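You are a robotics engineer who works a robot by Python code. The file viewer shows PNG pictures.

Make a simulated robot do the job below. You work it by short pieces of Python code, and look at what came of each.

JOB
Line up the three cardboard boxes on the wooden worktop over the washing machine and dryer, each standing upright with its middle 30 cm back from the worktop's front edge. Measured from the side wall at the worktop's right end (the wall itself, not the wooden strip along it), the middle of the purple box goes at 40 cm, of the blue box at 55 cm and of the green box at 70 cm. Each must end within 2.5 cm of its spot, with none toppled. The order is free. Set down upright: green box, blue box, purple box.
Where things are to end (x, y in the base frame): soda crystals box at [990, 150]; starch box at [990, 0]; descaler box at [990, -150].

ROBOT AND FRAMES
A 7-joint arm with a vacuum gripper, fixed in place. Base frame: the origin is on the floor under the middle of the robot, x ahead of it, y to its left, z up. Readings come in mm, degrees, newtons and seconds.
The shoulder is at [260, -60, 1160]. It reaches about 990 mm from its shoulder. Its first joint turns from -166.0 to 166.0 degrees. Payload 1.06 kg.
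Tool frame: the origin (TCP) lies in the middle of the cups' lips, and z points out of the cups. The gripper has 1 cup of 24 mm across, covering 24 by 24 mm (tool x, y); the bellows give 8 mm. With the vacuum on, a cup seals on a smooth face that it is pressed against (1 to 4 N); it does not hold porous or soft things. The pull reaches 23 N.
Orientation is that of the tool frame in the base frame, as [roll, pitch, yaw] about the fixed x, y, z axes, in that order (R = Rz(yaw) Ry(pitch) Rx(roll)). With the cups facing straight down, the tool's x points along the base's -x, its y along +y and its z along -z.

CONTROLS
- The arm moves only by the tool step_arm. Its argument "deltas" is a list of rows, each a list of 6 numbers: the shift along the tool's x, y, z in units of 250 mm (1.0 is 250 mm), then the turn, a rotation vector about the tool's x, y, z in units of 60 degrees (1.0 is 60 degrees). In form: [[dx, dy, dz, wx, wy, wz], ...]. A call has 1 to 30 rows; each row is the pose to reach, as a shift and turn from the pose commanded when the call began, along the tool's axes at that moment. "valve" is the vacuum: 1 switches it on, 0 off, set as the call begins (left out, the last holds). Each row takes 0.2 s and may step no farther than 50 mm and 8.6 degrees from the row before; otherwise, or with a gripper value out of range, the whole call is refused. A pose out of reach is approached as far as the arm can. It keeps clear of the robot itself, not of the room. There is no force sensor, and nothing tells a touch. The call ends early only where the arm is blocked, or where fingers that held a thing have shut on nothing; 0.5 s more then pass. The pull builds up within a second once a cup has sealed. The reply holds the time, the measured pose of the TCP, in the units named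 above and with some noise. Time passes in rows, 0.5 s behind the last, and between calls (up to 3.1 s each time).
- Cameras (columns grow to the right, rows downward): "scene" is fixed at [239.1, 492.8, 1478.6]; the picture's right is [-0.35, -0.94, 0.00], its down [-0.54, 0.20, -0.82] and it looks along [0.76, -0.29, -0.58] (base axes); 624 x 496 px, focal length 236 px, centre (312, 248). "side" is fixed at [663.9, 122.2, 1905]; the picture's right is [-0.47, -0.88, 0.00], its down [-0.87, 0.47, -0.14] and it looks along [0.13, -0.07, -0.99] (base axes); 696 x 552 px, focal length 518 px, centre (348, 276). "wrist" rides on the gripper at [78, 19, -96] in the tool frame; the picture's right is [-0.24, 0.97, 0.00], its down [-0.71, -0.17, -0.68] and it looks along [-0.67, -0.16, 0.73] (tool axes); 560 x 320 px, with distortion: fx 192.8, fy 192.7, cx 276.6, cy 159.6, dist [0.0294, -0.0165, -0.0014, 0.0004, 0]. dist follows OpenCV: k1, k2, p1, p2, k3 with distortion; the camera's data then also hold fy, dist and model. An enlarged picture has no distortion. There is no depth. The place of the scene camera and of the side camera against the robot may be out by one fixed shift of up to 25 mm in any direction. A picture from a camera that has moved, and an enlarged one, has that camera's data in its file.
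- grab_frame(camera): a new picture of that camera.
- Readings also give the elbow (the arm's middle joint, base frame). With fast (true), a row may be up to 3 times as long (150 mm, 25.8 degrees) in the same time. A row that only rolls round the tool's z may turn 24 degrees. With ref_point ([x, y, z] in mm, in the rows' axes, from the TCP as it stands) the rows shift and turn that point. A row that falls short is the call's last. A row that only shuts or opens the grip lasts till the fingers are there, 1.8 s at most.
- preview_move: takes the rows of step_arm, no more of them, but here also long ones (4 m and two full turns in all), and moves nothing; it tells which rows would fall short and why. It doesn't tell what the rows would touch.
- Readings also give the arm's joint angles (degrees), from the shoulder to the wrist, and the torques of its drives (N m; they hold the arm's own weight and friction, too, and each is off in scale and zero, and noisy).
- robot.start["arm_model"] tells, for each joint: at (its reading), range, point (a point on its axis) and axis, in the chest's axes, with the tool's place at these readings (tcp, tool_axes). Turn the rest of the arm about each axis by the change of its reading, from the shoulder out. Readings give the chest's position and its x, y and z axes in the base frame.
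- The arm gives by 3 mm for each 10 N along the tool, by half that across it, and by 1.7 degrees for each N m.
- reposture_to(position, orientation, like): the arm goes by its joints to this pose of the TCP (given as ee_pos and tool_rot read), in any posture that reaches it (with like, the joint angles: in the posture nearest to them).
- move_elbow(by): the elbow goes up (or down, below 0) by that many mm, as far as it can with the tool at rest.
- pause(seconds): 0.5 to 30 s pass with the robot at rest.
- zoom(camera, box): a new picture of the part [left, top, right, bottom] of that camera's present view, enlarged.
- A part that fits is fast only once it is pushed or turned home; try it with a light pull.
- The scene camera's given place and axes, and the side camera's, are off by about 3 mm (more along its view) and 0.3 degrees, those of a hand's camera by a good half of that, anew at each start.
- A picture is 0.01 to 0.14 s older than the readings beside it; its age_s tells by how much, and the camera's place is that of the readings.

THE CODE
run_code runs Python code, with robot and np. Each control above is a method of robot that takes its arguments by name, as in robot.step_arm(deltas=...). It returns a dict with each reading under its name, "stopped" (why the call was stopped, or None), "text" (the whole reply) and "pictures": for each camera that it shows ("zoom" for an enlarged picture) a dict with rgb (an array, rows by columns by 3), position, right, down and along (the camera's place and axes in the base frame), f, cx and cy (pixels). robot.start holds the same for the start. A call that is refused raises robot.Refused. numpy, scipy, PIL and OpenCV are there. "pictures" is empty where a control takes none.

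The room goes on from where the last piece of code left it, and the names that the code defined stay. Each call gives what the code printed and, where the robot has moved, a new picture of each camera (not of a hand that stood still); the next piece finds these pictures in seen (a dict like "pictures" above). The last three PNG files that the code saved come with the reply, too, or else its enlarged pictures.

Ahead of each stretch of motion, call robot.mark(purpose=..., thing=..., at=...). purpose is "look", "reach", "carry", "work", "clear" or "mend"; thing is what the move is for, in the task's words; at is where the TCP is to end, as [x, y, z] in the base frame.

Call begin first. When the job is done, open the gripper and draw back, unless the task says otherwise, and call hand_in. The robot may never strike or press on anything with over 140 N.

Request:
begin()

```text
The code runs in /workdir/runs/start0.
t: 0.0
ee_pos: [491.4, 88.2, 1190.2]
tool_rot: [180.0, 0.0, 179.9]
joint angles: [-4.2, -14.1, 36.5, 137.1, 10.3, 54.8, 33.9]
joint torques: [-0.31, -2.68, -1.41, -8.07, -0.75, 0.01, 0.06]
elbow: [189.7, -44.2, 1568.4]
chest position: [260.7, 0.3, 1158.4]
chest axes: [[1.0, -0.0002, -0.0008], [0.0002, 1.0, 0.0], [0.0008, 0.0, 1.0]]
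at 0 s; pictures: scene, wrist, side
```

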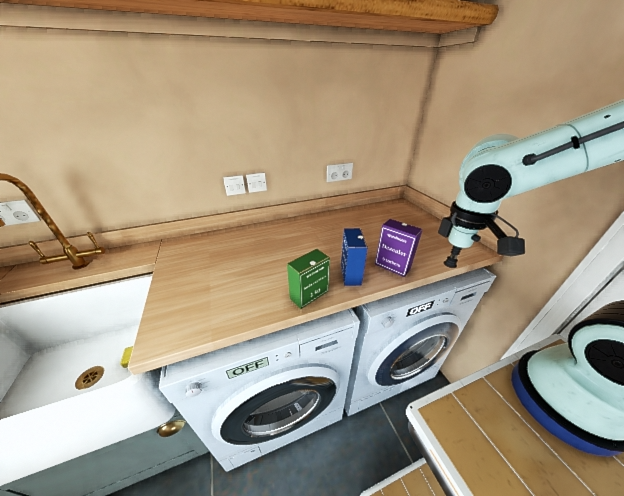

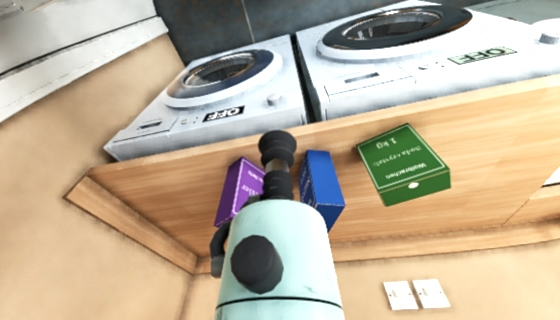

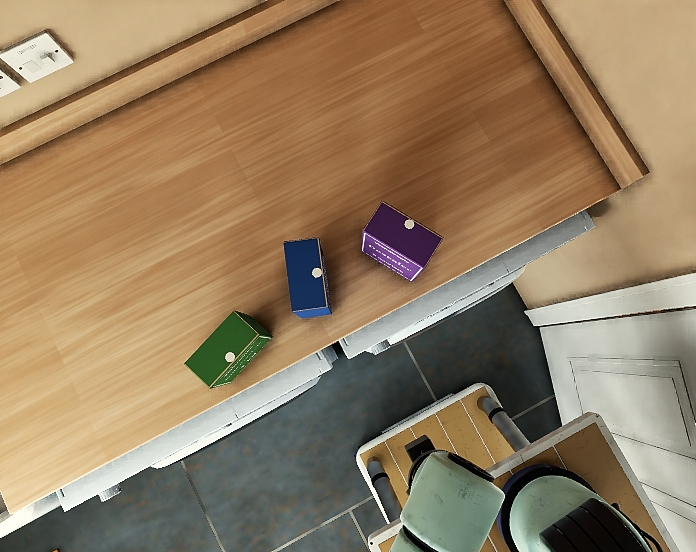

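```python
print({k:(v if k not in('pictures',) else list(v.keys())) for k,v in robot.start.items()})
for k,p in robot.start['pictures'].items():
    print(k,{a:b for a,b in p.items() if a!='rgb'})
from PIL import Image
Z={}
for n,cam,box in [('sg','side',[165,290,295,400]),('sb','side',[245,225,375,335]),('sp','side',[340,185,470,295])]:
    r=robot.zoom(camera=cam,box=box); Z[n]=r['pictures']['zoom']; print({a:b for a,b in Z[n].items() if a!='rgb'},Z[n]['rgb'].shape)
    Image.fromarray(Z[n]['rgb']).save(n+'.png')
```

```text
{'stopped': None, 'text': 't: 0.0\nee_pos: [491.4, 88.2, 1190.2]\ntool_rot: [180.0, 0.0, 179.9]\njoint angles: [-4.2, -14.1, 36.5, 137.1, 10.3, 54.8, 33.9]\njoint torques: [-0.31, -2.68, -1.41, -8.07, -0.75, 0.01, 0.06]\nelbow: [189.7, -44.2, 1568.4]\nchest position: [260.7, 0.3, 1158.4]\nchest axes: [[1.0, -0.0002, -0.0008], [0.0002, 1.0, 0.0], [0.0008, 0.0, 1.0]]', 't': 0.0, 'ee_pos': [491.4, 88.2, 1190.2], 'tool_rot': [180.0, 0.0, 179.9], 'joint angles': [-4.2, -14.1, 36.5, 137.1, 10.3, 54.8, 33.9], 'joint torques': [-0.31, -2.68, -1.41, -8.07, -0.75, 0.01, 0.06], 'elbow': [189.7, -44.2, 1568.4], 'chest position': [260.7, 0.3, 1158.4], 'chest axes': [[1.0, -0.0002, -0.0008], [0.0002, 1.0, 0.0], [0.0008, 0.0, 1.0]], 'pictures': ['scene', 'wrist', 'side'], 'arm_model': {'at': [-4.17, -14.14, 36.54, 137.11, 10.26, 54.78, 33.92], 'range': [[-164.0, 164.0], [-84.0, 118.0], [-147.0, 147.0], [2.0, 147.0], [-164.0, 164.0], [-115.0, 115.0], [-172.0, 172.0]], 'point': [[-0.8, -60.0, -149.5], [-0.9, -60.0, 0.5], [-31.2, -62.2, 120.8], [-72.9, -41.6, 409.1], [21.3, 30.2, 373.3], [228.4, 87.3, 229.7], [228.5, 87.3, 159.7]], 'axis': [[0.0008, 0.0, -1.0], [-0.0728, 0.9973, -0.0001], [-0.2444, -0.0178, 0.9695], [-0.6341, 0.7593, -0.146], [0.6784, 0.4558, -0.5763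], [-0.5579, 0.8299, -0.0004], [0.0007, 0.0001, -1.0]], 'slides': [False, False, False, False, False, False, False], 'tcp': [228.6, 87.3, 31.7], 'tool_axes': [[-1.0, 0.0001, -0.0007], [0.0001, 1.0, 0.0001], [0.0007, 0.0001, -1.0]]}}
scene {'position': array([ 239.1,  492.8, 1478.6]), 'right': array([-0.3521, -0.936 ,  0.    ]), 'down': array([-0.5403,  0.2033, -0.8165]), 'along': array([ 0.7643, -0.2875, -0.5773]), 'f': 235.6, 'cx': 312.0, 'cy': 248.0, 'age_s': 0.036}
wrist {'position': array([ 413.1,  104.9, 1285.7]), 'right': array([2.342e-01, 9.722e-01, 1.000e-04]), 'down': array([ 0.7101, -0.1713,  0.683 ]), 'along': array([ 0.664 , -0.1599, -0.7304]), 'f': 192.8, 'cx': 276.6, 'cy': 159.6, 'fy': 192.7, 'dist': array([ 0.0294, -0.0165, -0.0014,  0.0004,  0.    ]), 'model': 'radial', 'age_s': 0.041}
side {'position': array([ 663.9,  122.2, 1905. ]), 'right': array([-0.4704, -0.8825,  0.    ]), 'down': array([-0.8733,  0.4655, -0.1437]), 'along': array([ 0.1268, -0.0676, -0.9896]), 'f': 518.5, 'cx': 348.0, 'cy': 276.0, 'age_s': 0.063}
{'position': array([ 663.9,  122.2, 1905. ]), 'right': array([-0.4704, -0.8825,  0.    ]), 'down': array([-0.8733,  0.4655, -0.1437]), 'along': array([ 0.1268, -0.0676, -0.9896]), 'f': 2601.8, 'cx': 940.1, 'cy': -70.3, 'age_s': 0.063} (552, 696, 3)
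{'position': array([ 663.9,  122.2, 1905. ]), 'right': array([-0.4704, -0.8825,  0.    ]), 'down': array([-0.8733,  0.4655, -0.1437]), 'along': array([ 0.1268, -0.0676, -0.9896]), 'f': 2601.8, 'cx': 538.7, 'cy': 255.9, 'age_s': 0.063} (552, 696, 3)
{'position': array([ 663.9,  122.2, 1905. ]), 'right': array([-0.4704, -0.8825,  0.    ]), 'down': array([-0.8733,  0.4655, -0.1437]), 'along': array([ 0.1268, -0.0676, -0.9896]), 'f': 2601.8, 'cx': 62.0, 'cy': 456.7, 'age_s': 0.063} (552, 696, 3)
at 0 s; pictures: sg.png, sb.png, sp.png
```

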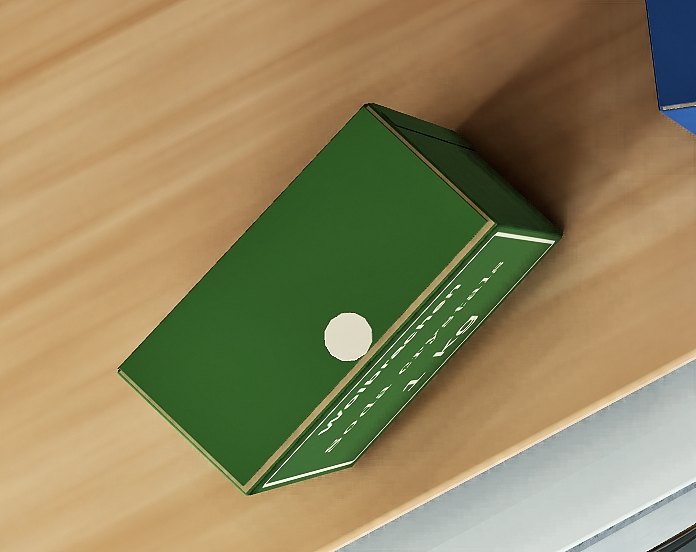

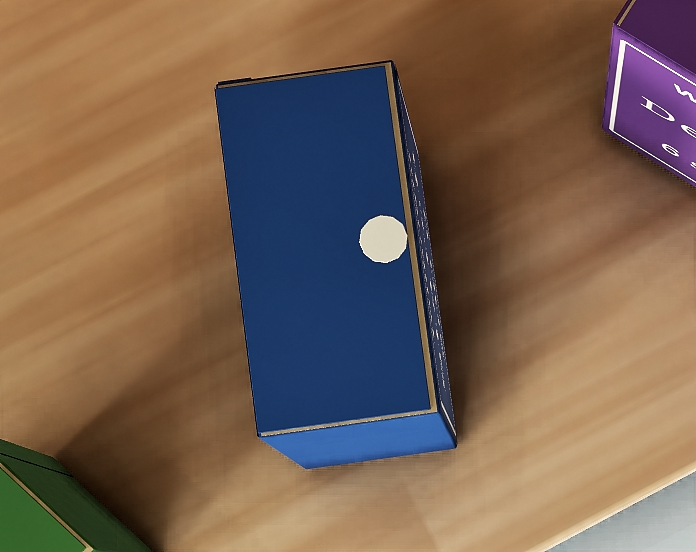

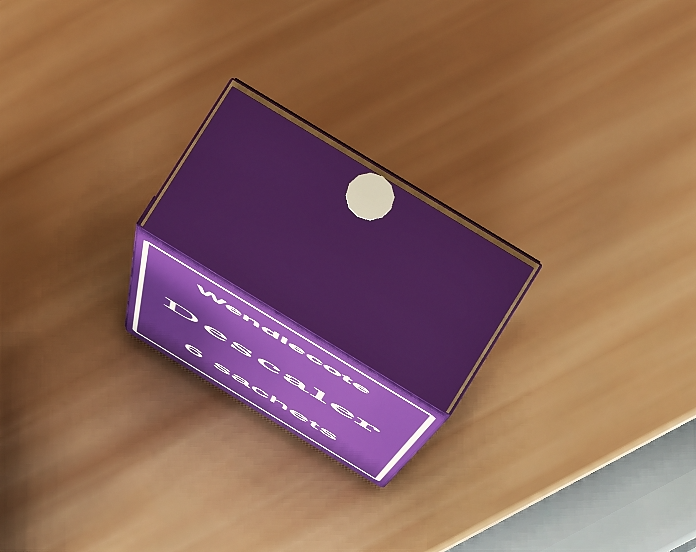

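```python
for n,cam,box in [('cg','scene',[256,238,360,320]),('cb','scene',[302,215,406,297]),('cp','scene',[346,205,450,287])]:
    r=robot.zoom(camera=cam,box=box); Z[n]=r['pictures']['zoom']; print({a:b for a,b in Z[n].items() if a!='rgb'},Z[n]['rgb'].shape)
    Image.fromarray(Z[n]['rgb']).save(n+'.png')
```

```text
{'position': array([ 239.1,  492.8, 1478.6]), 'right': array([-0.3521, -0.936 ,  0.    ]), 'down': array([-0.5403,  0.2033, -0.8165]), 'along': array([ 0.7643, -0.2875, -0.5773]), 'f': 1413.6, 'cx': 336.0, 'cy': 62.0, 'age_s': 0.036} (496, 624, 3)
{'position': array([ 239.1,  492.8, 1478.6]), 'right': array([-0.3521, -0.936 ,  0.    ]), 'down': array([-0.5403,  0.2033, -0.8165]), 'along': array([ 0.7643, -0.2875, -0.5773]), 'f': 1413.6, 'cx': 60.0, 'cy': 200.0, 'age_s': 0.036} (496, 624, 3)
{'position': array([ 239.1,  492.8, 1478.6]), 'right': array([-0.3521, -0.936 ,  0.    ]), 'down': array([-0.5403,  0.2033, -0.8165]), 'along': array([ 0.7643, -0.2875, -0.5773]), 'f': 1413.6, 'cx': -204.0, 'cy': 260.0, 'age_s': 0.036} (496, 624, 3)
at 0 s; pictures: cg.png, cb.png, cp.png
```

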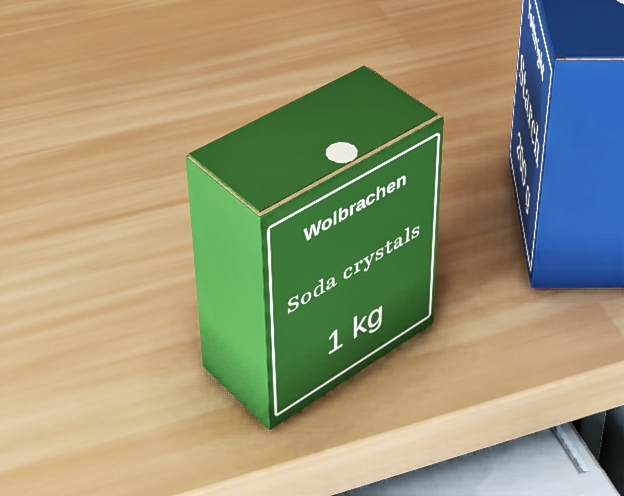

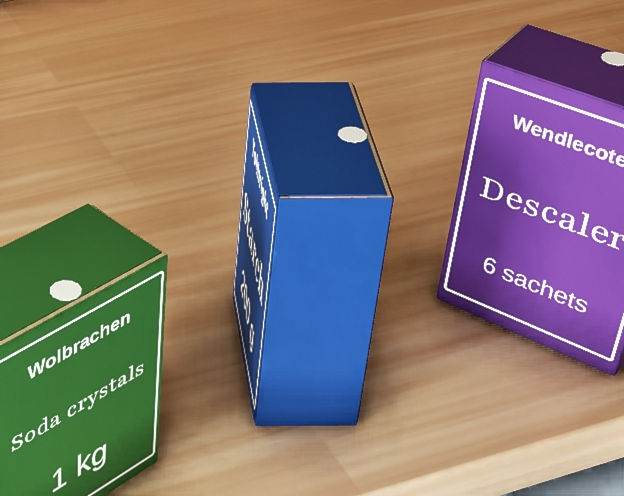

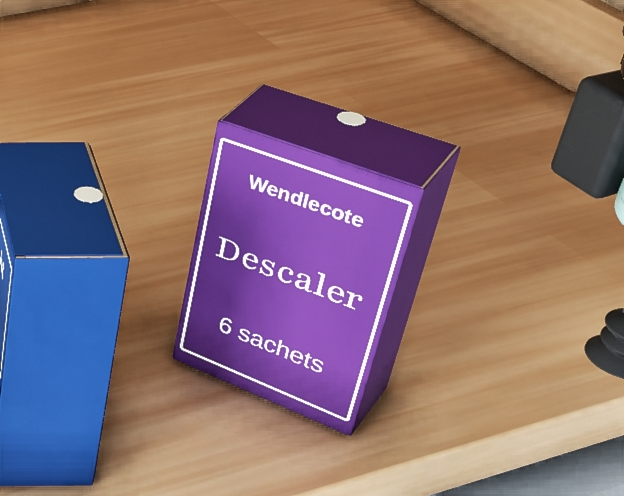

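```python
for n,cam,box in [('wg','wrist',[325,115,485,215]),('wb','wrist',[240,140,400,240]),('wp','wrist',[160,145,320,240])]:
    r=robot.zoom(camera=cam,box=box); Z[n]=r['pictures']['zoom']; print({a:b for a,b in Z[n].items() if a!='rgb'},Z[n]['rgb'].shape)
    Image.fromarray(Z[n]['rgb']).save(n+'.png')
```

```text
{'position': array([ 413.1,  104.9, 1285.7]), 'right': array([2.342e-01, 9.722e-01, 1.000e-04]), 'down': array([ 0.7101, -0.1713,  0.683 ]), 'along': array([ 0.664 , -0.1599, -0.7304]), 'f': 615.6, 'cx': -125.9, 'cy': 141.6, 'age_s': 0.041} (318, 560, 3)
{'position': array([ 413.1,  104.9, 1285.7]), 'right': array([2.342e-01, 9.722e-01, 1.000e-04]), 'down': array([ 0.7101, -0.1713,  0.683 ]), 'along': array([ 0.664 , -0.1599, -0.7304]), 'f': 615.6, 'cx': 143.2, 'cy': 62.3, 'age_s': 0.041} (318, 560, 3)
{'position': array([ 413.1,  104.9, 1285.7]), 'right': array([2.342e-01, 9.722e-01, 1.000e-04]), 'down': array([ 0.7101, -0.1713,  0.683 ]), 'along': array([ 0.664 , -0.1599, -0.7304]), 'f': 647.5, 'cx': 401.5, 'cy': 49.0, 'age_s': 0.041} (318, 560, 3)
at 0 s; pictures: wg.png, wb.png, wp.png
```

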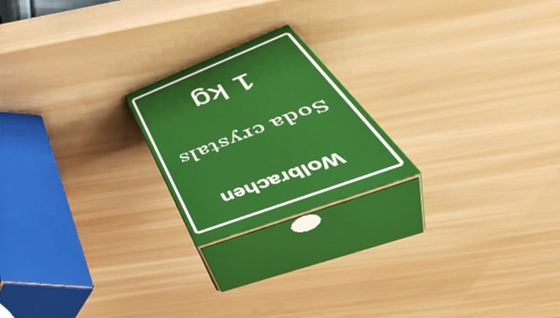

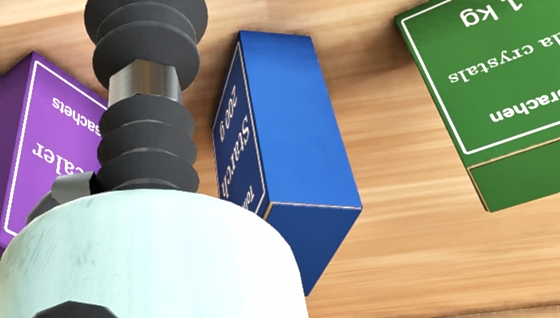

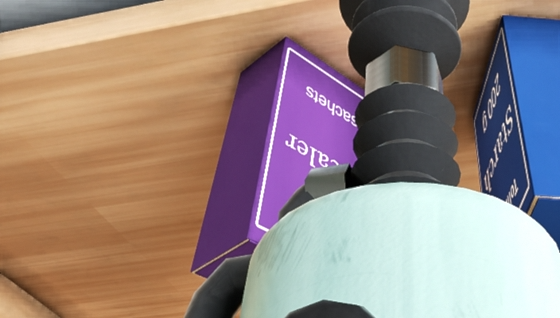

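```python
for n,cam,box in [('ct','scene',[420,195,524,277]),('sc','side',[560,120,690,230]),('wc','wrist',[30,130,190,225])]:
    r=robot.zoom(camera=cam,box=box); Z[n]=r['pictures']['zoom']; print({a:b for a,b in Z[n].items() if a!='rgb'},Z[n]['rgb'].shape)
    Image.fromarray(Z[n]['rgb']).save(n+'.png')
def proj(c,P,sh=np.zeros(3)):
    d=np.array(P,float)-c['position']-sh
    z=d@c['along']
    return np.stack([c['cx']+c['f']*(d@c['right'])/z,c['cy']+c['f']*(d@c['down'])/z],-1)
def ray(c,uv):
    d=c['along']+c['right']*(uv[0]-c['cx'])/c['f']+c['down']*(uv[1]-c['cy'])/c['f']
    return d/np.linalg.norm(d)
def onz(c,uv,z,sh=np.zeros(3)):
    d=ray(c,uv);o=c['position']+sh
    return o+d*(z-o[2])/d[2]
print(proj(Z['ct'],[491.4,88.2,1190.2]))
```

```text
{'position': array([ 239.1,  492.8, 1478.6]), 'right': array([-0.3521, -0.936 ,  0.    ]), 'down': array([-0.5403,  0.2033, -0.8165]), 'along': array([ 0.7643, -0.2875, -0.5773]), 'f': 1413.6, 'cx': -648.0, 'cy': 320.0, 'age_s': 0.036} (496, 624, 3)
{'position': array([ 663.9,  122.2, 1905. ]), 'right': array([-0.4704, -0.8825,  0.    ]), 'down': array([-0.8733,  0.4655, -0.1437]), 'along': array([ 0.1268, -0.0676, -0.9896]), 'f': 2601.8, 'cx': -1042.0, 'cy': 782.8, 'age_s': 0.063} (552, 696, 3)
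{'position': array([ 413.1,  104.9, 1285.7]), 'right': array([2.342e-01, 9.722e-01, 1.000e-04]), 'down': array([ 0.7101, -0.1713,  0.683 ]), 'along': array([ 0.664 , -0.1599, -0.7304]), 'f': 643.4, 'cx': 835.7, 'cy': 97.8, 'age_s': 0.041} (318, 560, 3)
[213.47888527 370.24283558]
at 0 s; pictures: ct.png, sc.png, wc.png
```

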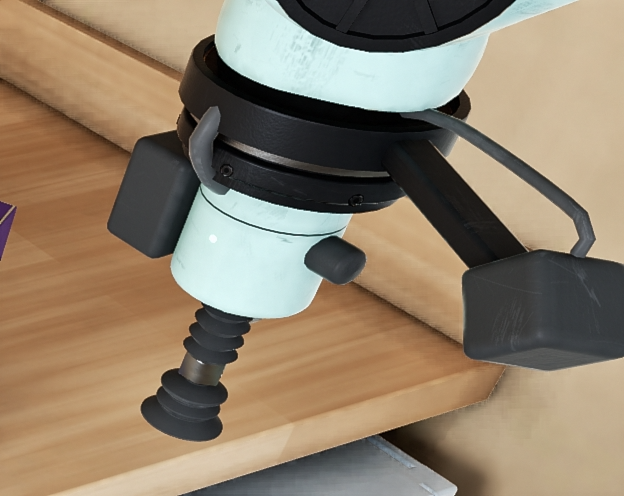

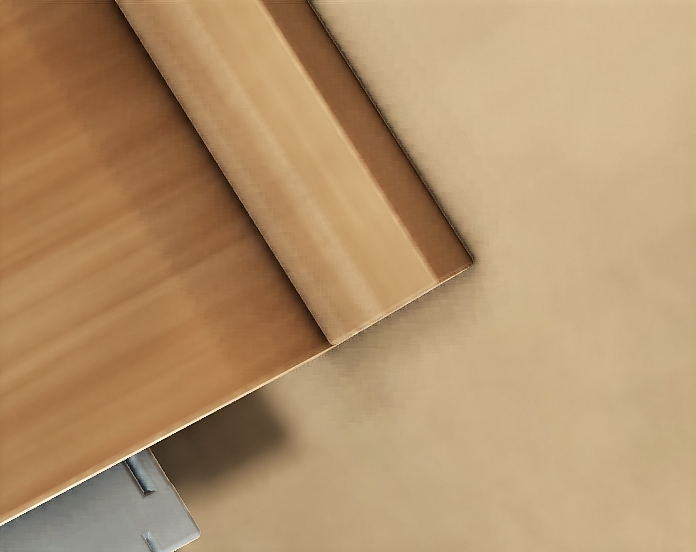

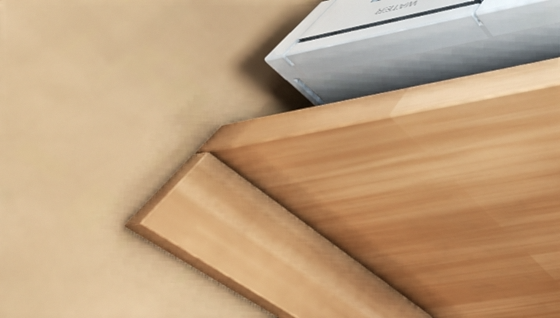

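```python
from scipy.optimize import least_squares
from scipy.spatial.transform import Rotation as Rot
# corner: (su,sv,top)
obs=[]
def add(b,img,d,m):
    for k,uv in d.items(): obs.append((b,img,m[k[0]]+(0 if k.endswith("'") else 1,),uv))
mg={'A':(-1,1),'B':(1,1),'C':(1,-1),'D':(-1,-1)}
add(0,'sg',{'A':(118,372),'B':(368,102),'C':(497,223),'D':(248,495),"C'":(562,237),"D'":(353,466),"B'":(457,133)},mg)
add(0,'cg',{'A':(186,157),'B':(364,66),'C':(443,116),'D':(261,215),"A'":(203,367),"D'":(271,429),"C'":(434,322)},mg)
add(0,'wg',{'C':(197,247),'D':(421,174),'A':(425,231),'B':(220,292),"C'":(126,96),"D'":(289,25)},mg)
mb={'A':(1,1),'B':(1,-1),'C':(-1,-1),'D':(-1,1)}
add(1,'sb',{'A':(216,84),'B':(394,61),'C':(439,412),'D':(257,436),"D'":(306,468),"C'":(457,447)},mb)
add(1,'cb',{'A':(252,83),'B':(353,83),'C':(393,197),'D':(278,197),"D'":(255,425),"C'":(357,425)},mb)
add(1,'wb',{'D':(270,203),'C':(362,208),"D'":(239,31),"C'":(310,36)},mb)
add(2,'sp',{'A':(137,224),'B':(233,78),'C':(542,264),'D':(448,416),"A'":(126,330),"D'":(382,487)},mb|{'A':(1,1),'B':(1,-1),'C':(-1,-1),'D':(-1,1)})
add(2,'cp',{'A':(218,121),'B':(264,85),'C':(460,146),'D':(421,189),"A'":(173,357),"D'":(352,435),"C'":(389,388)},mb)
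add(2,'wp',{"D'":(286,37),"C'":(241,70),'C':(191,272),'D':(250,240)},mb)
def corner(bx,z0,s):
    x,y,a,L,W,H=bx
    c,sn=np.cos(a),np.sin(a)
    u,v=s[0]*L/2,s[1]*W/2
    return np.array([x+c*u-sn*v,y+sn*u+c*v,z0+H*s[2]])
def camfix(c,dp,dr):
    R=Rot.from_rotvec(np.radians(dr)).as_matrix()
    return dict(position=c['position']+dp,right=R@c['right'],down=R@c['down'],along=R@c['along'],f=c['f'],cx=c['cx'],cy=c['cy'])
def getcam(p,kind,c):
    S=p[19:22];e=p[22:40].reshape(3,6)
    i='scw'.index(kind)
    return camfix(c,e[i,:3]+(S if i<2 else 0),e[i,3:])
def res(p):
    r=[]
    B=p[:18].reshape(3,6);z0=p[18]
    for b,img,s,uv in obs:
        c=getcam(p,img[0],Z[img])
        r+=list((proj(c,corner(B[b],z0,s))-uv)/1.5)
    r+=list((proj(getcam(p,'c',Z['ct']),[491.0,88.0,1190.2])-[181,418])/3)
    e=p[22:40].reshape(3,6)
    r+=list((e/np.array([[3,3,3,.3,.3,.3]]*2+[[1.7]*3+[.2]*3])).ravel())
    r+=list(p[19:22]/15)
    return np.array(r)
p0=np.r_[790,280,-1.2,120,60,150, 800,120,-.4,120,60,150, 790,-40,.5,120,60,150, 900,np.zeros(21)]
s=least_squares(res,p0,x_scale='jac');p=s.x
cov=np.linalg.inv(s.jac.T@s.jac);sd=np.sqrt(np.diag(cov))
np.set_printoptions(precision=2,suppress=True,linewidth=150)
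B=p[:18].reshape(3,6);print(B,np.degrees(B[:,2]),p[18],p[19:22]);print(p[22:].reshape(3,6));print(sd[:22]);print(s.cost,np.abs(s.fun).max())
cs=getcam(p,'s',Z['sc']);cw=getcam(p,'w',Z['wc'])
for uv in [(0,523),(331,346)]:print(onz(cs,uv,p[18]))
print(onz(getcam(p,'s',Z['sg']),(335,551),p[18]),onz(getcam(p,'s',Z['sg']),(695,356),p[18]))
def tri(cu):
    A=np.zeros((3,3));b=np.zeros(3)
    for c,uv in cu:
        d=ray(c,uv);M=np.eye(3)-np.outer(d,d);A+=M;b+=M@c['position']
    return np.linalg.solve(A,b)
print(tri([(cs,(472,263)),(cw,(126,225))]),tri([(cs,(331,346)),(cw,(207,152))]),onz(cw,(198,152),p[18]))
```

```text
[[768.87 293.16  -1.23 118.09  58.79 148.75]
 [811.79 113.57  -0.37 117.32  47.7  162.32]
 [792.35 -57.64   0.51 118.37  58.97 177.41]] [-70.31 -21.33  29.4 ] 907.6851696578432 [  2.97 -14.31  11.14]
[[-0.7  -0.38 -1.25  0.33 -0.12 -0.3 ]
 [ 0.82 -0.2   1.7   0.32 -0.39 -0.12]
 [-1.79 -2.22  1.53  0.37 -0.47  0.16]]
[2.58 2.   0.   0.85 0.52 1.31 2.75 1.74 0.   0.87 0.47 1.37 2.68 2.17 0.   0.88 0.56 1.42 3.18 2.55 2.93 3.94]
5471.586413626499 56.71733048043711
[ 692.04 -368.35  907.69]
[ 691.01 -522.41  907.69]
[696.77 358.29 907.69] [696.58 204.5  907.69]
[ 691.91 -537.29  983.7 ] [ 691.24 -519.85  911.29] [ 692.29 -532.9   907.69]
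at 0 s; pictures: none, as the robot has not moved
```

```python
for o,r in zip(obs,s.fun[:2*len(obs)].reshape(-1,2)*1.5): print(o,r)
```

```text
(0, 'sg', (-1, 1, 1), (118, 372)) [-0.97  1.44]
(0, 'sg', (1, 1, 1), (368, 102)) [-0.65  2.05]
(0, 'sg', (1, -1, 1), (497, 223)) [-0.42  0.59]
(0, 'sg', (-1, -1, 1), (248, 495)) [-1.63  1.57]
(0, 'sg', (1, -1, 0), (562, 237)) [ 2.12 -1.45]
(0, 'sg', (-1, -1, 0), (353, 466)) [-1.04  2.06]
(0, 'sg', (1, 1, 0), (457, 133)) [-3.63  0.42]
(0, 'cg', (-1, 1, 1), (186, 157)) [-0.34 -1.02]
(0, 'cg', (1, 1, 1), (364, 66)) [ 2.19 -1.  ]
(0, 'cg', (1, -1, 1), (443, 116)) [-0.31 -0.84]
(0, 'cg', (-1, -1, 1), (261, 215)) [-1.7  1. ]
(0, 'cg', (-1, 1, 0), (203, 367)) [ 1.2  -0.19]
(0, 'cg', (-1, -1, 0), (271, 429)) [-0.71  1.39]
(0, 'cg', (1, -1, 0), (434, 322)) [-0.62  1.64]
(0, 'wg', (1, -1, 1), (197, 247)) [-0.35  0.95]
(0, 'wg', (-1, -1, 1), (421, 174)) [-3.13  1.7 ]
(0, 'wg', (-1, 1, 1), (425, 231)) [-3.87  0.27]
(0, 'wg', (1, 1, 1), (220, 292)) [-2.34 -0.21]
(0, 'wg', (1, -1, 0), (126, 96)) [-1.83  0.25]
(0, 'wg', (-1, -1, 0), (289, 25)) [-4.13  1.62]
(1, 'sb', (1, 1, 1), (216, 84)) [20.32 -3.08]
(1, 'sb', (1, -1, 1), (394, 61)) [-14.79   2.5 ]
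(1, 'sb', (-1, -1, 1), (439, 412)) [-18.81   1.89]
(1, 'sb', (-1, 1, 1), (257, 436)) [17.51 -4.11]
(1, 'sb', (-1, 1, 0), (306, 468)) [13.21 -4.31]
(1, 'sb', (-1, -1, 0), (457, 447)) [-15.37   1.55]
(1, 'cb', (1, 1, 1), (252, 83)) [11.56  0.24]
(1, 'cb', (1, -1, 1), (353, 83)) [-8.11  0.12]
(1, 'cb', (-1, -1, 1), (393, 197)) [-13.2    0.38]
(1, 'cb', (-1, 1, 1), (278, 197)) [9.81 0.41]
(1, 'cb', (-1, 1, 0), (255, 425)) [ 9.32 -0.37]
(1, 'cb', (-1, -1, 0), (357, 425)) [-11.06  -0.23]
(1, 'wb', (-1, 1, 1), (270, 203)) [85.08  4.14]
(1, 'wb', (-1, -1, 1), (362, 208)) [-80.33  -6.31]
(1, 'wb', (-1, 1, 0), (239, 31)) [65.    6.22]
(1, 'wb', (-1, -1, 0), (310, 36)) [-62.6   -4.59]
(2, 'sp', (1, 1, 1), (137, 224)) [0.41 0.82]
(2, 'sp', (1, -1, 1), (233, 78)) [-0.59 -1.43]
(2, 'sp', (-1, -1, 1), (542, 264)) [0.1 0.1]
(2, 'sp', (-1, 1, 1), (448, 416)) [ 0.57 -0.4 ]
(2, 'sp', (1, 1, 0), (126, 330)) [ 1.21 -1.14]
(2, 'sp', (-1, 1, 0), (382, 487)) [2.45 0.62]
(2, 'cp', (1, 1, 1), (218, 121)) [ 0.69 -0.72]
(2, 'cp', (1, -1, 1), (264, 85)) [-1.21 -1.89]
(2, 'cp', (-1, -1, 1), (460, 146)) [ 1.   -0.45]
(2, 'cp', (-1, 1, 1), (421, 189)) [ 1.9  -0.18]
(2, 'cp', (1, 1, 0), (173, 357)) [1.15 1.3 ]
(2, 'cp', (-1, 1, 0), (352, 435)) [-1.04  1.04]
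(2, 'cp', (-1, -1, 0), (389, 388)) [-1.3 -0.5]
(2, 'wp', (-1, 1, 0), (286, 37)) [ 2.3  -1.35]
(2, 'wp', (-1, -1, 0), (241, 70)) [1.04 1.55]
(2, 'wp', (-1, -1, 1), (191, 272)) [ 3.3  -0.83]
(2, 'wp', (-1, 1, 1), (250, 240)) [ 2.71 -2.58]
at 0 s; pictures: none, as the robot has not moved
```

```python
obs=[o for o in obs if o[1]!='wb']
add(1,'wb',{'C':(270,203),'D':(362,208),"C'":(239,31),"D'":(310,36)},mb)
s=least_squares(res,p,x_scale='jac');p=s.x
cov=np.linalg.inv(s.jac.T@s.jac);sd=np.sqrt(np.diag(cov))
B=p[:18].reshape(3,6);print(B,np.degrees(B[:,2]),p[18],p[19:22]);print(p[22:].reshape(3,6));print(sd[:22]);print(s.cost,np.abs(s.fun).max())
print('tops',B[:,5]+p[18])
cs=getcam(p,'s',Z['sc']);cw=getcam(p,'w',Z['wc'])
for uv in [(0,523),(331,346)]:print(onz(cs,uv,p[18]))
print(onz(getcam(p,'s',Z['sg']),(335,551),p[18]),onz(getcam(p,'s',Z['sg']),(695,356),p[18]))
print(tri([(cs,(472,263)),(cw,(126,225))]),tri([(cs,(331,346)),(cw,(207,152))]),onz(cw,(198,152),p[18]))
# shelf
cc=getcam(p,'c',robot.start['pictures']['scene'])
def onax(c,uv,ax,val):
    d=ray(c,uv);return c['position']+d*(val-c['position'][ax])/d[ax]
print('corner',onz(cc,(403,198),p[18]))
for uv in [(497,8),(493,22),(480,27),(477,40),(440,46)]: print(uv,onax(cc,uv,1,-550))
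r=robot.zoom(camera='scene',box=[380,0,560,140]);Z['shelf']=r['pictures']['zoom']
r=robot.zoom(camera='scene',box=[400,80,624,300]);
```

```text
[[768.22 292.95  -1.22 118.15  58.99 148.12]
 [811.86 113.51  -0.36 118.14  59.56 162.78]
 [793.45 -58.69   0.52 118.63  59.19 177.34]] [-70.04 -20.37  29.55] 907.2503296483819 [  1.2  -14.53  12.68]
[[-0.16 -0.22  0.47  0.26 -0.17 -0.  ]
 [ 0.2  -0.36  0.04  0.2  -0.39  0.07]
 [ 1.2   0.51  0.42  0.06 -0.28 -0.01]]
[2.57 1.99 0.   0.85 0.52 1.3  2.75 1.73 0.   0.88 0.53 1.37 2.68 2.17 0.   0.89 0.56 1.41 3.17 2.55 2.93 3.95]
23.755664954015582 2.5568359432732755
tops [1055.37 1070.03 1084.59]
[ 694.41 -371.56  907.25]
[ 694.19 -526.41  907.25]
[695.32 357.98 907.25] [695.94 203.69 907.25]
[ 694.78 -542.6   982.19] [ 694.04 -525.45  908.95] [ 693.36 -536.07  907.25]
corner [1327.01 -526.1   907.25]
(497, 8) [1108.48 -550.   1706.47]
(493, 22) [1106.69 -550.   1669.91]
(480, 27) [1156.27 -550.   1663.32]
(477, 40) [1152.3  -550.   1625.52]
(440, 46) [1339.52 -550.   1625.42]
at 0 s; pictures: 014_zoom.png, 015_zoom.png
```

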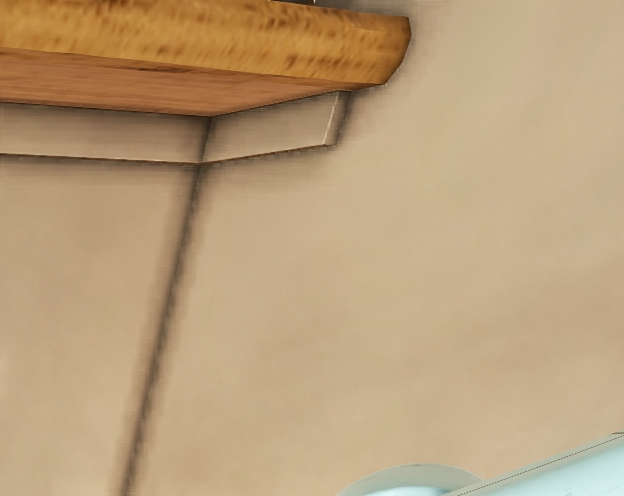

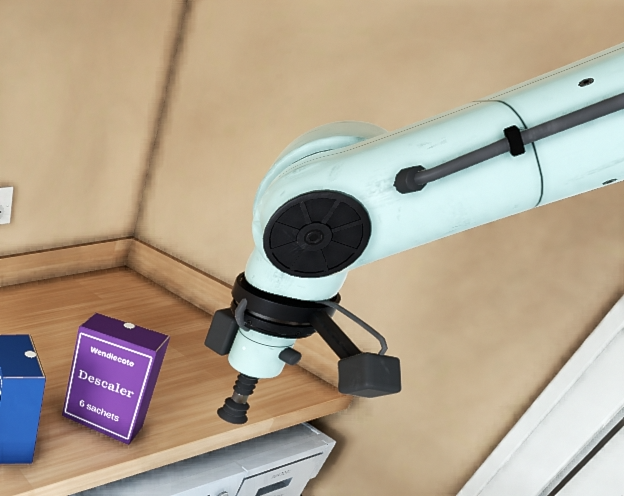

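```python
def Rtool(yaw): return Rot.from_euler('xyz',[180,0,180+yaw],degrees=True)
cmd={'p':np.array([491.0,88.1,1190.1]),'yaw':0.0}
def rows_for(poses):
    R0=Rtool(cmd['yaw']);out=[]
    for P,y in poses:
        d=R0.inv().apply(np.array(P,float)-cmd['p'])/250
        w=np.degrees((R0.inv()*Rtool(y)).as_rotvec())/60
        out.append([float(round(v,5)) for v in np.r_[d,w]])
    return out
def ease(t): return 0.5-0.5*np.cos(np.pi*np.clip(t,0,1))
def bez(ctrl,n,yaw1,y0=0.,y1=1.):
    from math import comb
    C=np.array([cmd['p']]+[np.array(c,float) for c in ctrl]);k=len(C)-1
    t=np.linspace(0,1,400)
    P=sum(comb(k,i)*((1-t)**(k-i)*t**i)[:,None]*C[i] for i in range(k+1))
    L=np.r_[0,np.cumsum(np.linalg.norm(np.diff(P,axis=0),axis=1))];L/=L[-1]
    out=[]
    for i in range(1,n+1):
        s_=ease(i/n)
        out.append((np.array([np.interp(s_,L,P[:,j]) for j in range(3)]),cmd['yaw']+(yaw1-cmd['yaw'])*ease((i/n-y0)/(y1-y0))))
    return out
def go(poses,**kw):
    r=robot.step_arm(deltas=rows_for(poses),**kw)
    cmd['p']=np.array(poses[-1][0],float);cmd['yaw']=poses[-1][1]
    print(r['text'],'| stopped:',r['stopped'],'| cmd',cmd)
    return r
print(robot.preview_move(deltas=rows_for([([793,-59,1130],0),([793,-59,1080],0),([990,-150,1125],60),([990,-150,1080],60),([812,113,1110],60),([990,0,1110],-10),([768,293,1095],-10),([990,150,1095],-30),([990,150,1050],-30),([970,145,1120],-30)]))['text'])
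robot.mark(purpose='reach',thing='purple box',at=[793,-59,1081])
r=go(bez([[700,-14,1190],[793,-58.5,1175],[793,-58.5,1125]],13,0))
```

```text
every row is in reach
t: 3.6
ee_pos: [791.8, -59.4, 1125.6]
tool_rot: [180.0, -0.1, 179.9]
joint angles: [8.2, 25.1, 20.1, 104.4, -10.6, 52.4, 16.7]
joint torques: [-0.48, -19.26, 1.43, -7.8, -0.68, 0.08, 0.06]
elbow: [469.3, -77.9, 1519.1]
joints allow a turn about the tool's z of: [210.0, -230.0]
chest position: [261.1, 0.1, 1158.3]
chest axes: [[1.0, 0.0, -0.0011], [0.0, 1.0, 0.0002], [0.0011, -0.0002, 1.0]] | stopped: None | cmd {'p': array([ 793. ,  -58.5, 1125. ]), 'yaw': np.float64(0.0)}
at 4 s; pictures: scene, wrist, side
```

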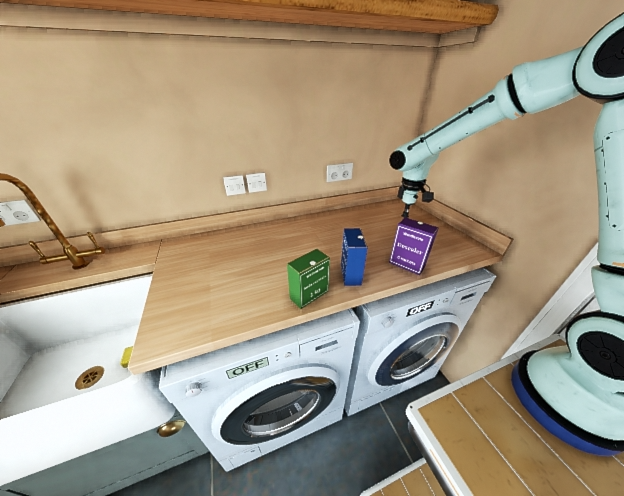

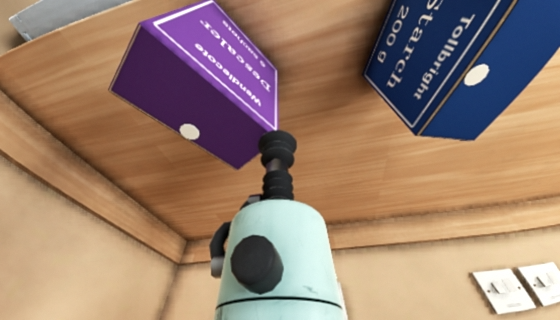

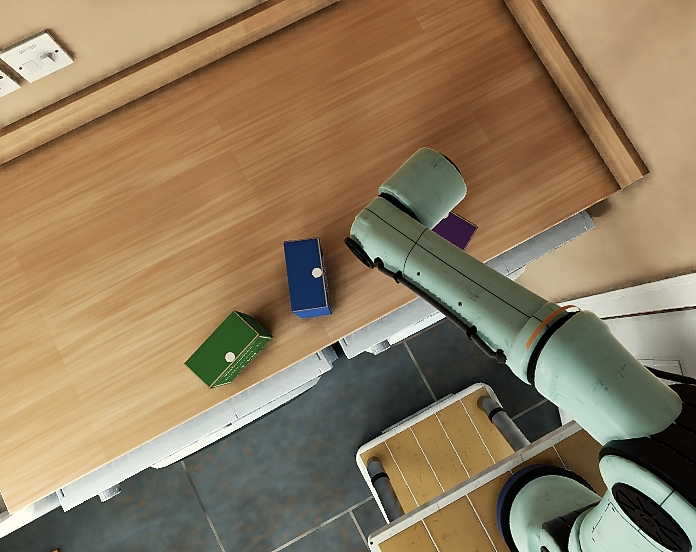

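```python
S1=seen
for n,cam,box in [('cp2','scene',[362,195,466,277]),('wp2','wrist',[40,0,340,180]),('wb2','wrist',[300,0,560,150])]:
    r=robot.zoom(camera=cam,box=box); Z[n]=r['pictures']['zoom']; print({a:b for a,b in Z[n].items() if a!='rgb'},Z[n]['rgb'].shape)
    im=Image.fromarray(Z[n]['rgb']);im.resize((im.width*2,im.height*2),Image.LANCZOS).save(n+'.png')
```

```text
{'position': array([ 239.1,  492.8, 1478.6]), 'right': array([-0.35, -0.94,  0.  ]), 'down': array([-0.54,  0.2 , -0.82]), 'along': array([ 0.76, -0.29, -0.58]), 'f': 1413.6, 'cx': -300.0, 'cy': 320.0, 'age_s': 0.039} (496, 624, 3)
{'position': array([ 714.3,  -41.8, 1222.9]), 'right': array([ 0.23,  0.97, -0.  ]), 'down': array([ 0.71, -0.17,  0.68]), 'along': array([ 0.67, -0.16, -0.73]), 'f': 336.2, 'cx': 434.7, 'cy': 282.0, 'age_s': 0.043} (318, 560, 3)
{'position': array([ 714.3,  -41.8, 1222.9]), 'right': array([ 0.23,  0.97, -0.  ]), 'down': array([ 0.71, -0.17,  0.68]), 'along': array([ 0.67, -0.16, -0.73]), 'f': 372.4, 'cx': -41.9, 'cy': 335.7, 'age_s': 0.043} (318, 560, 3)
at 4 s; pictures: cp2.png, wp2.png, wb2.png
```

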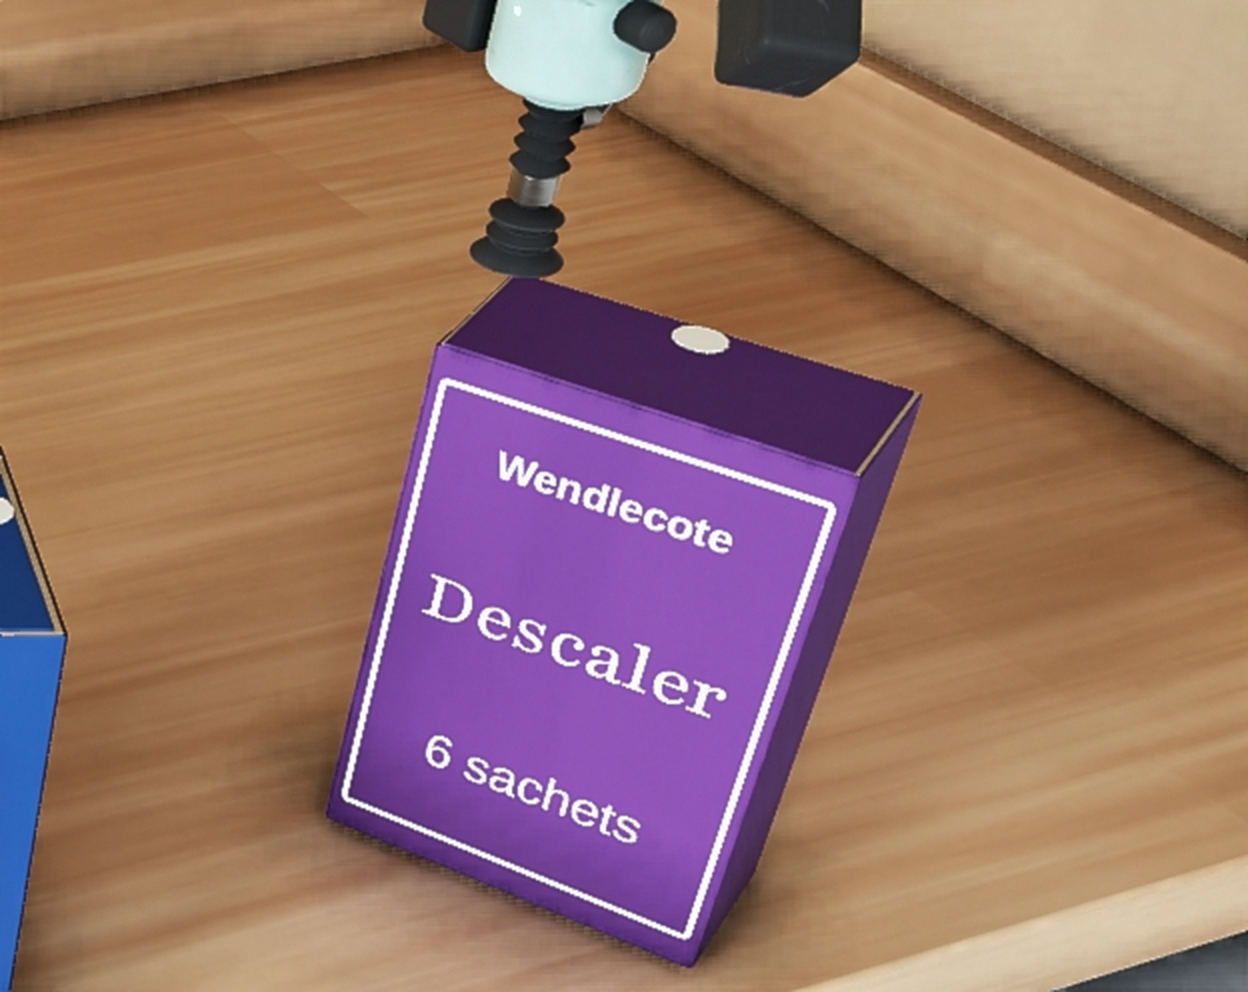

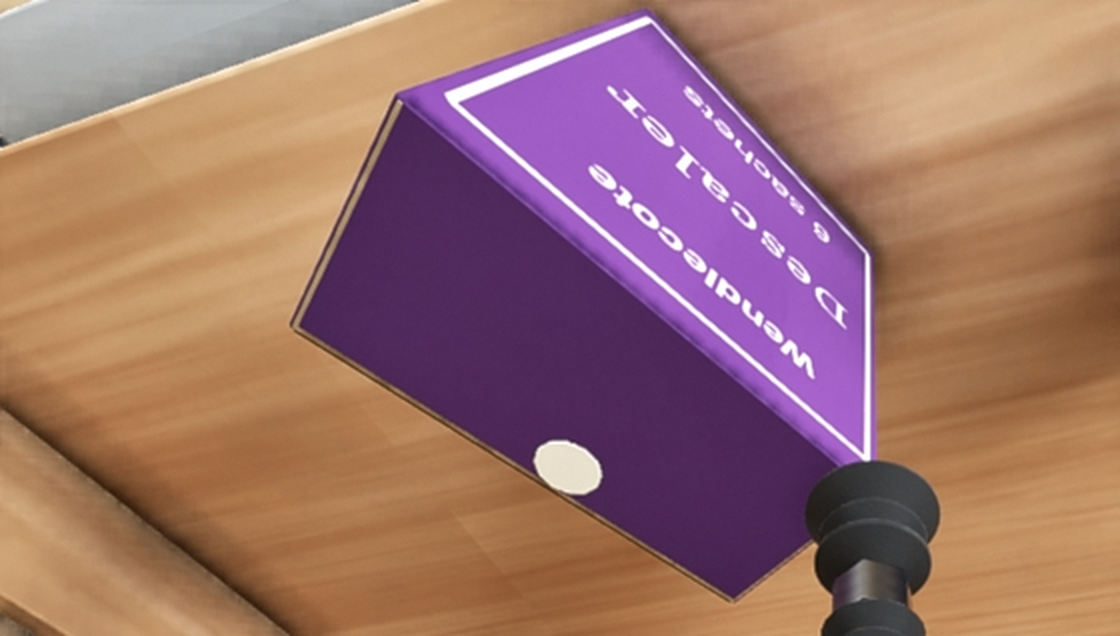

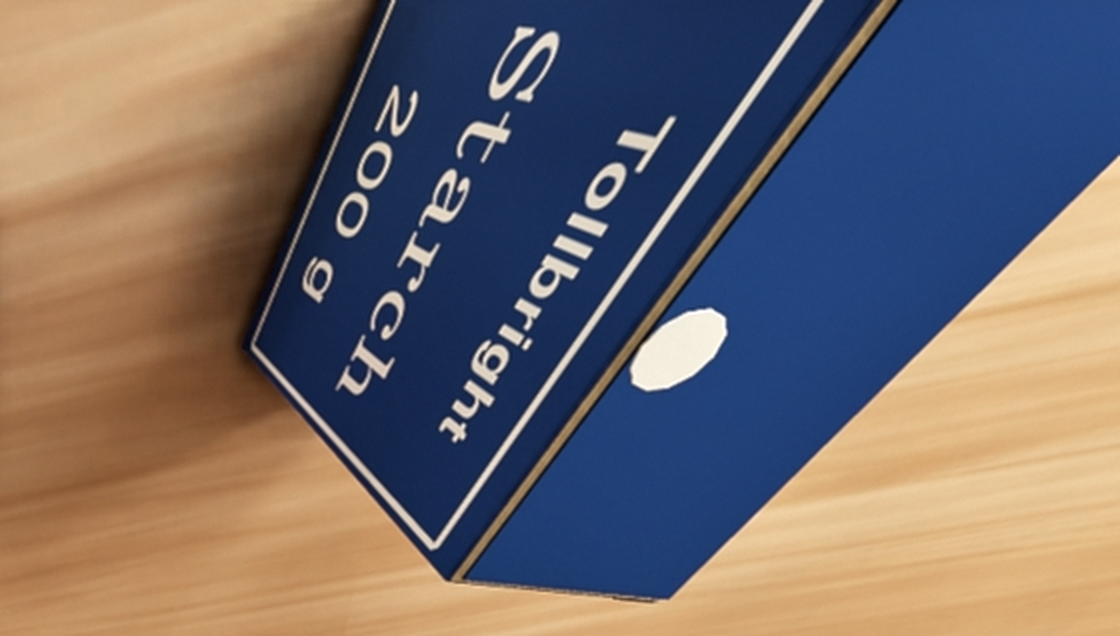

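```python
h=lambda d:{k:(v[0]/2,v[1]/2) for k,v in d.items()}
obs=[o for o in obs if not o[1].endswith('2')]
add(3,'cp2',h({'A':(437,345),'C':(922,393),'D':(858,478),"A'":(326,816),"D'":(694,968)}),mb)
add(3,'wp2',h({'D':(398,93),'C':(290,327),'B':(734,603),"D'":(652,9),"A'":(876,252)}),mb)
add(1,'wb2',h({'B':(450,583),'A':(668,601),"B'":(242,349)}),mb)
cups=[('ct',[490.6,87.9,1190.2],(181,418)),('cp2',[792.3,-58.9,1125.5],(258.5,127.5))]
def boxes(p):
    B=p[:18].reshape(3,6)
    return np.vstack([B,np.r_[p[40:43],B[2,3:]]])
def res(p):
    r=[]
    B=boxes(p);z0=p[18]
    for b,img,s,uv in obs:
        c=getcam(p,img[0],Z[img])
        if img[0]=='w':
            e=p[43:49] if img.endswith('2') else p[49:55]
            c=camfix(c,e[:3],e[3:])
        r+=list((proj(c,corner(B[b],z0,s))-uv)/1.2)
    for im,P,uv in cups: r+=list((proj(getcam(p,'c',Z[im]),P)-uv)/2)
    e=p[22:40].reshape(3,6)
    r+=list((e/np.array([[3,3,3,.3,.3,.3]]*2+[[1.5]*3+[.2]*3])).ravel())
    r+=list(p[19:22]/15)
    r+=list(p[43:55]/np.array(([.8]*3+[.1]*3)*2))
    return np.array(r)
p1=np.r_[p[:40],770,-100,.5,np.zeros(12)]
s=least_squares(res,p1,x_scale='jac');p=s.x
sd=np.sqrt(np.diag(np.linalg.inv(s.jac.T@s.jac)))
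B=boxes(p);print(B,np.degrees(B[:,2]),p[18],p[19:22]);print(p[22:40].reshape(3,6),p[43:]);print(sd[:22]);print(s.cost,np.abs(s.fun).max())
print('tops',B[:,5]+p[18])
cs=getcam(p,'s',Z['sc']);cw=getcam(p,'w',Z['wc'])
for uv in [(0,523),(331,346)]:print(onz(cs,uv,p[18]))
print(onz(getcam(p,'s',Z['sg']),(335,551),p[18]),onz(getcam(p,'s',Z['sg']),(695,356),p[18]))
print(tri([(cs,(472,263)),(cw,(126,225))]))
print('cup in wrist',proj(Z['wp2'],[791.8,-59.4,1125.6])*2, proj(camfix(getcam(p,'w',Z['wp2']),p[43:46],p[46:49]),[792.3,-58.9,1125.5])*2)
```

```text
[[ 768.58  292.02   -1.22  118.13   58.98  148.15]
 [ 812.1   112.59   -0.36  118.15   59.63  162.81]
 [ 793.6   -59.64    0.52  118.67   59.22  177.26]
 [ 782.33 -118.4     0.53  118.67   59.22  177.26]] [-70.08 -20.37  29.51  30.23] 906.5307068840486 [  1.42 -15.38  12.07]
[[-0.23 -0.27  0.36  0.26 -0.18 -0.04]
 [ 0.29 -0.35  0.12  0.22 -0.39  0.05]
 [ 1.31  0.99 -0.55  0.03 -0.16 -0.13]] [ 0.14  0.52 -0.44  0.02  0.07 -0.02  0.23 -0.24  0.29 -0.01 -0.11 -0.02]
[1.42 1.42 0.   0.46 0.34 0.73 1.36 1.25 0.   0.48 0.33 0.78 1.33 1.34 0.   0.47 0.35 0.78 1.58 2.4  2.68 2.92]
42.08353444686622 3.151967522959704
tops [1054.68 1069.34 1083.79 1083.79]
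[ 694.39 -372.43  906.53]
[ 694.09 -527.27  906.53]
[695.72 357.11 906.53] [696.25 202.82 906.53]
[ 694.32 -545.05  979.7 ]
cup in wrist [875.97 517.57] [870.08 516.89]
at 4 s; pictures: none, as the robot has not moved
```

```python
robot.mark(purpose='reach',thing='purple box',at=[782.5,-117.3,1079])
ps=bez([[783,-114,1125],[782.5,-117.3,1122],[782.5,-117.3,1112],[782.5,-117.3,1079]],10,0)
print([q[0] for q in ps])
r=go(ps+[ps[-1]]*2,valve=1)
def zz(n,cam,box,k=2):
    r=robot.zoom(camera=cam,box=box); Z[n]=r['pictures']['zoom']
    im=Image.fromarray(Z[n]['rgb']);im.resize((im.width*k,im.height*k),Image.LANCZOS).save(n+'.png')
zz('cp3','scene',[362,195,466,277]);zz('wp3','wrist',[130,40,430,240])
```

```text
[array([ 792.58,  -60.82, 1125.  ]), array([ 791.37,  -67.55, 1124.96]), array([ 789.49,  -78.02, 1124.8 ]), array([ 787.12,  -91.21, 1124.18]), array([ 784.55, -105.65, 1121.89]), array([ 782.77, -115.73, 1112.14]), array([ 782.52, -117.17, 1098.84]), array([ 782.5 , -117.29, 1088.19]), array([ 782.5 , -117.3 , 1081.36]), array([ 782.5, -117.3, 1079. ])]
t: 6.1
ee_pos: [779.5, -117.2, 1082.5]
tool_rot: [180.0, -0.1, 179.9]
joint angles: [13.8, 27.4, 19.0, 108.8, -12.1, 45.8, 11.8]
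joint torques: [-0.58, -5.31, 0.57, 0.58, 0.76, 0.02, 0.02]
elbow: [480.6, -100.4, 1512.6]
joints allow a turn about the tool's z of: [220.0, -230.0]
chest position: [260.6, 0.1, 1158.5]
chest axes: [[1.0, 0.0, -0.0007], [0.0, 1.0, 0.0002], [0.0007, -0.0002, 1.0]] | stopped: None | cmd {'p': array([ 782.5, -117.3, 1079. ]), 'yaw': np.float64(0.0)}
at 6 s; pictures: scene, wrist, side, cp3.png, wp3.png
```

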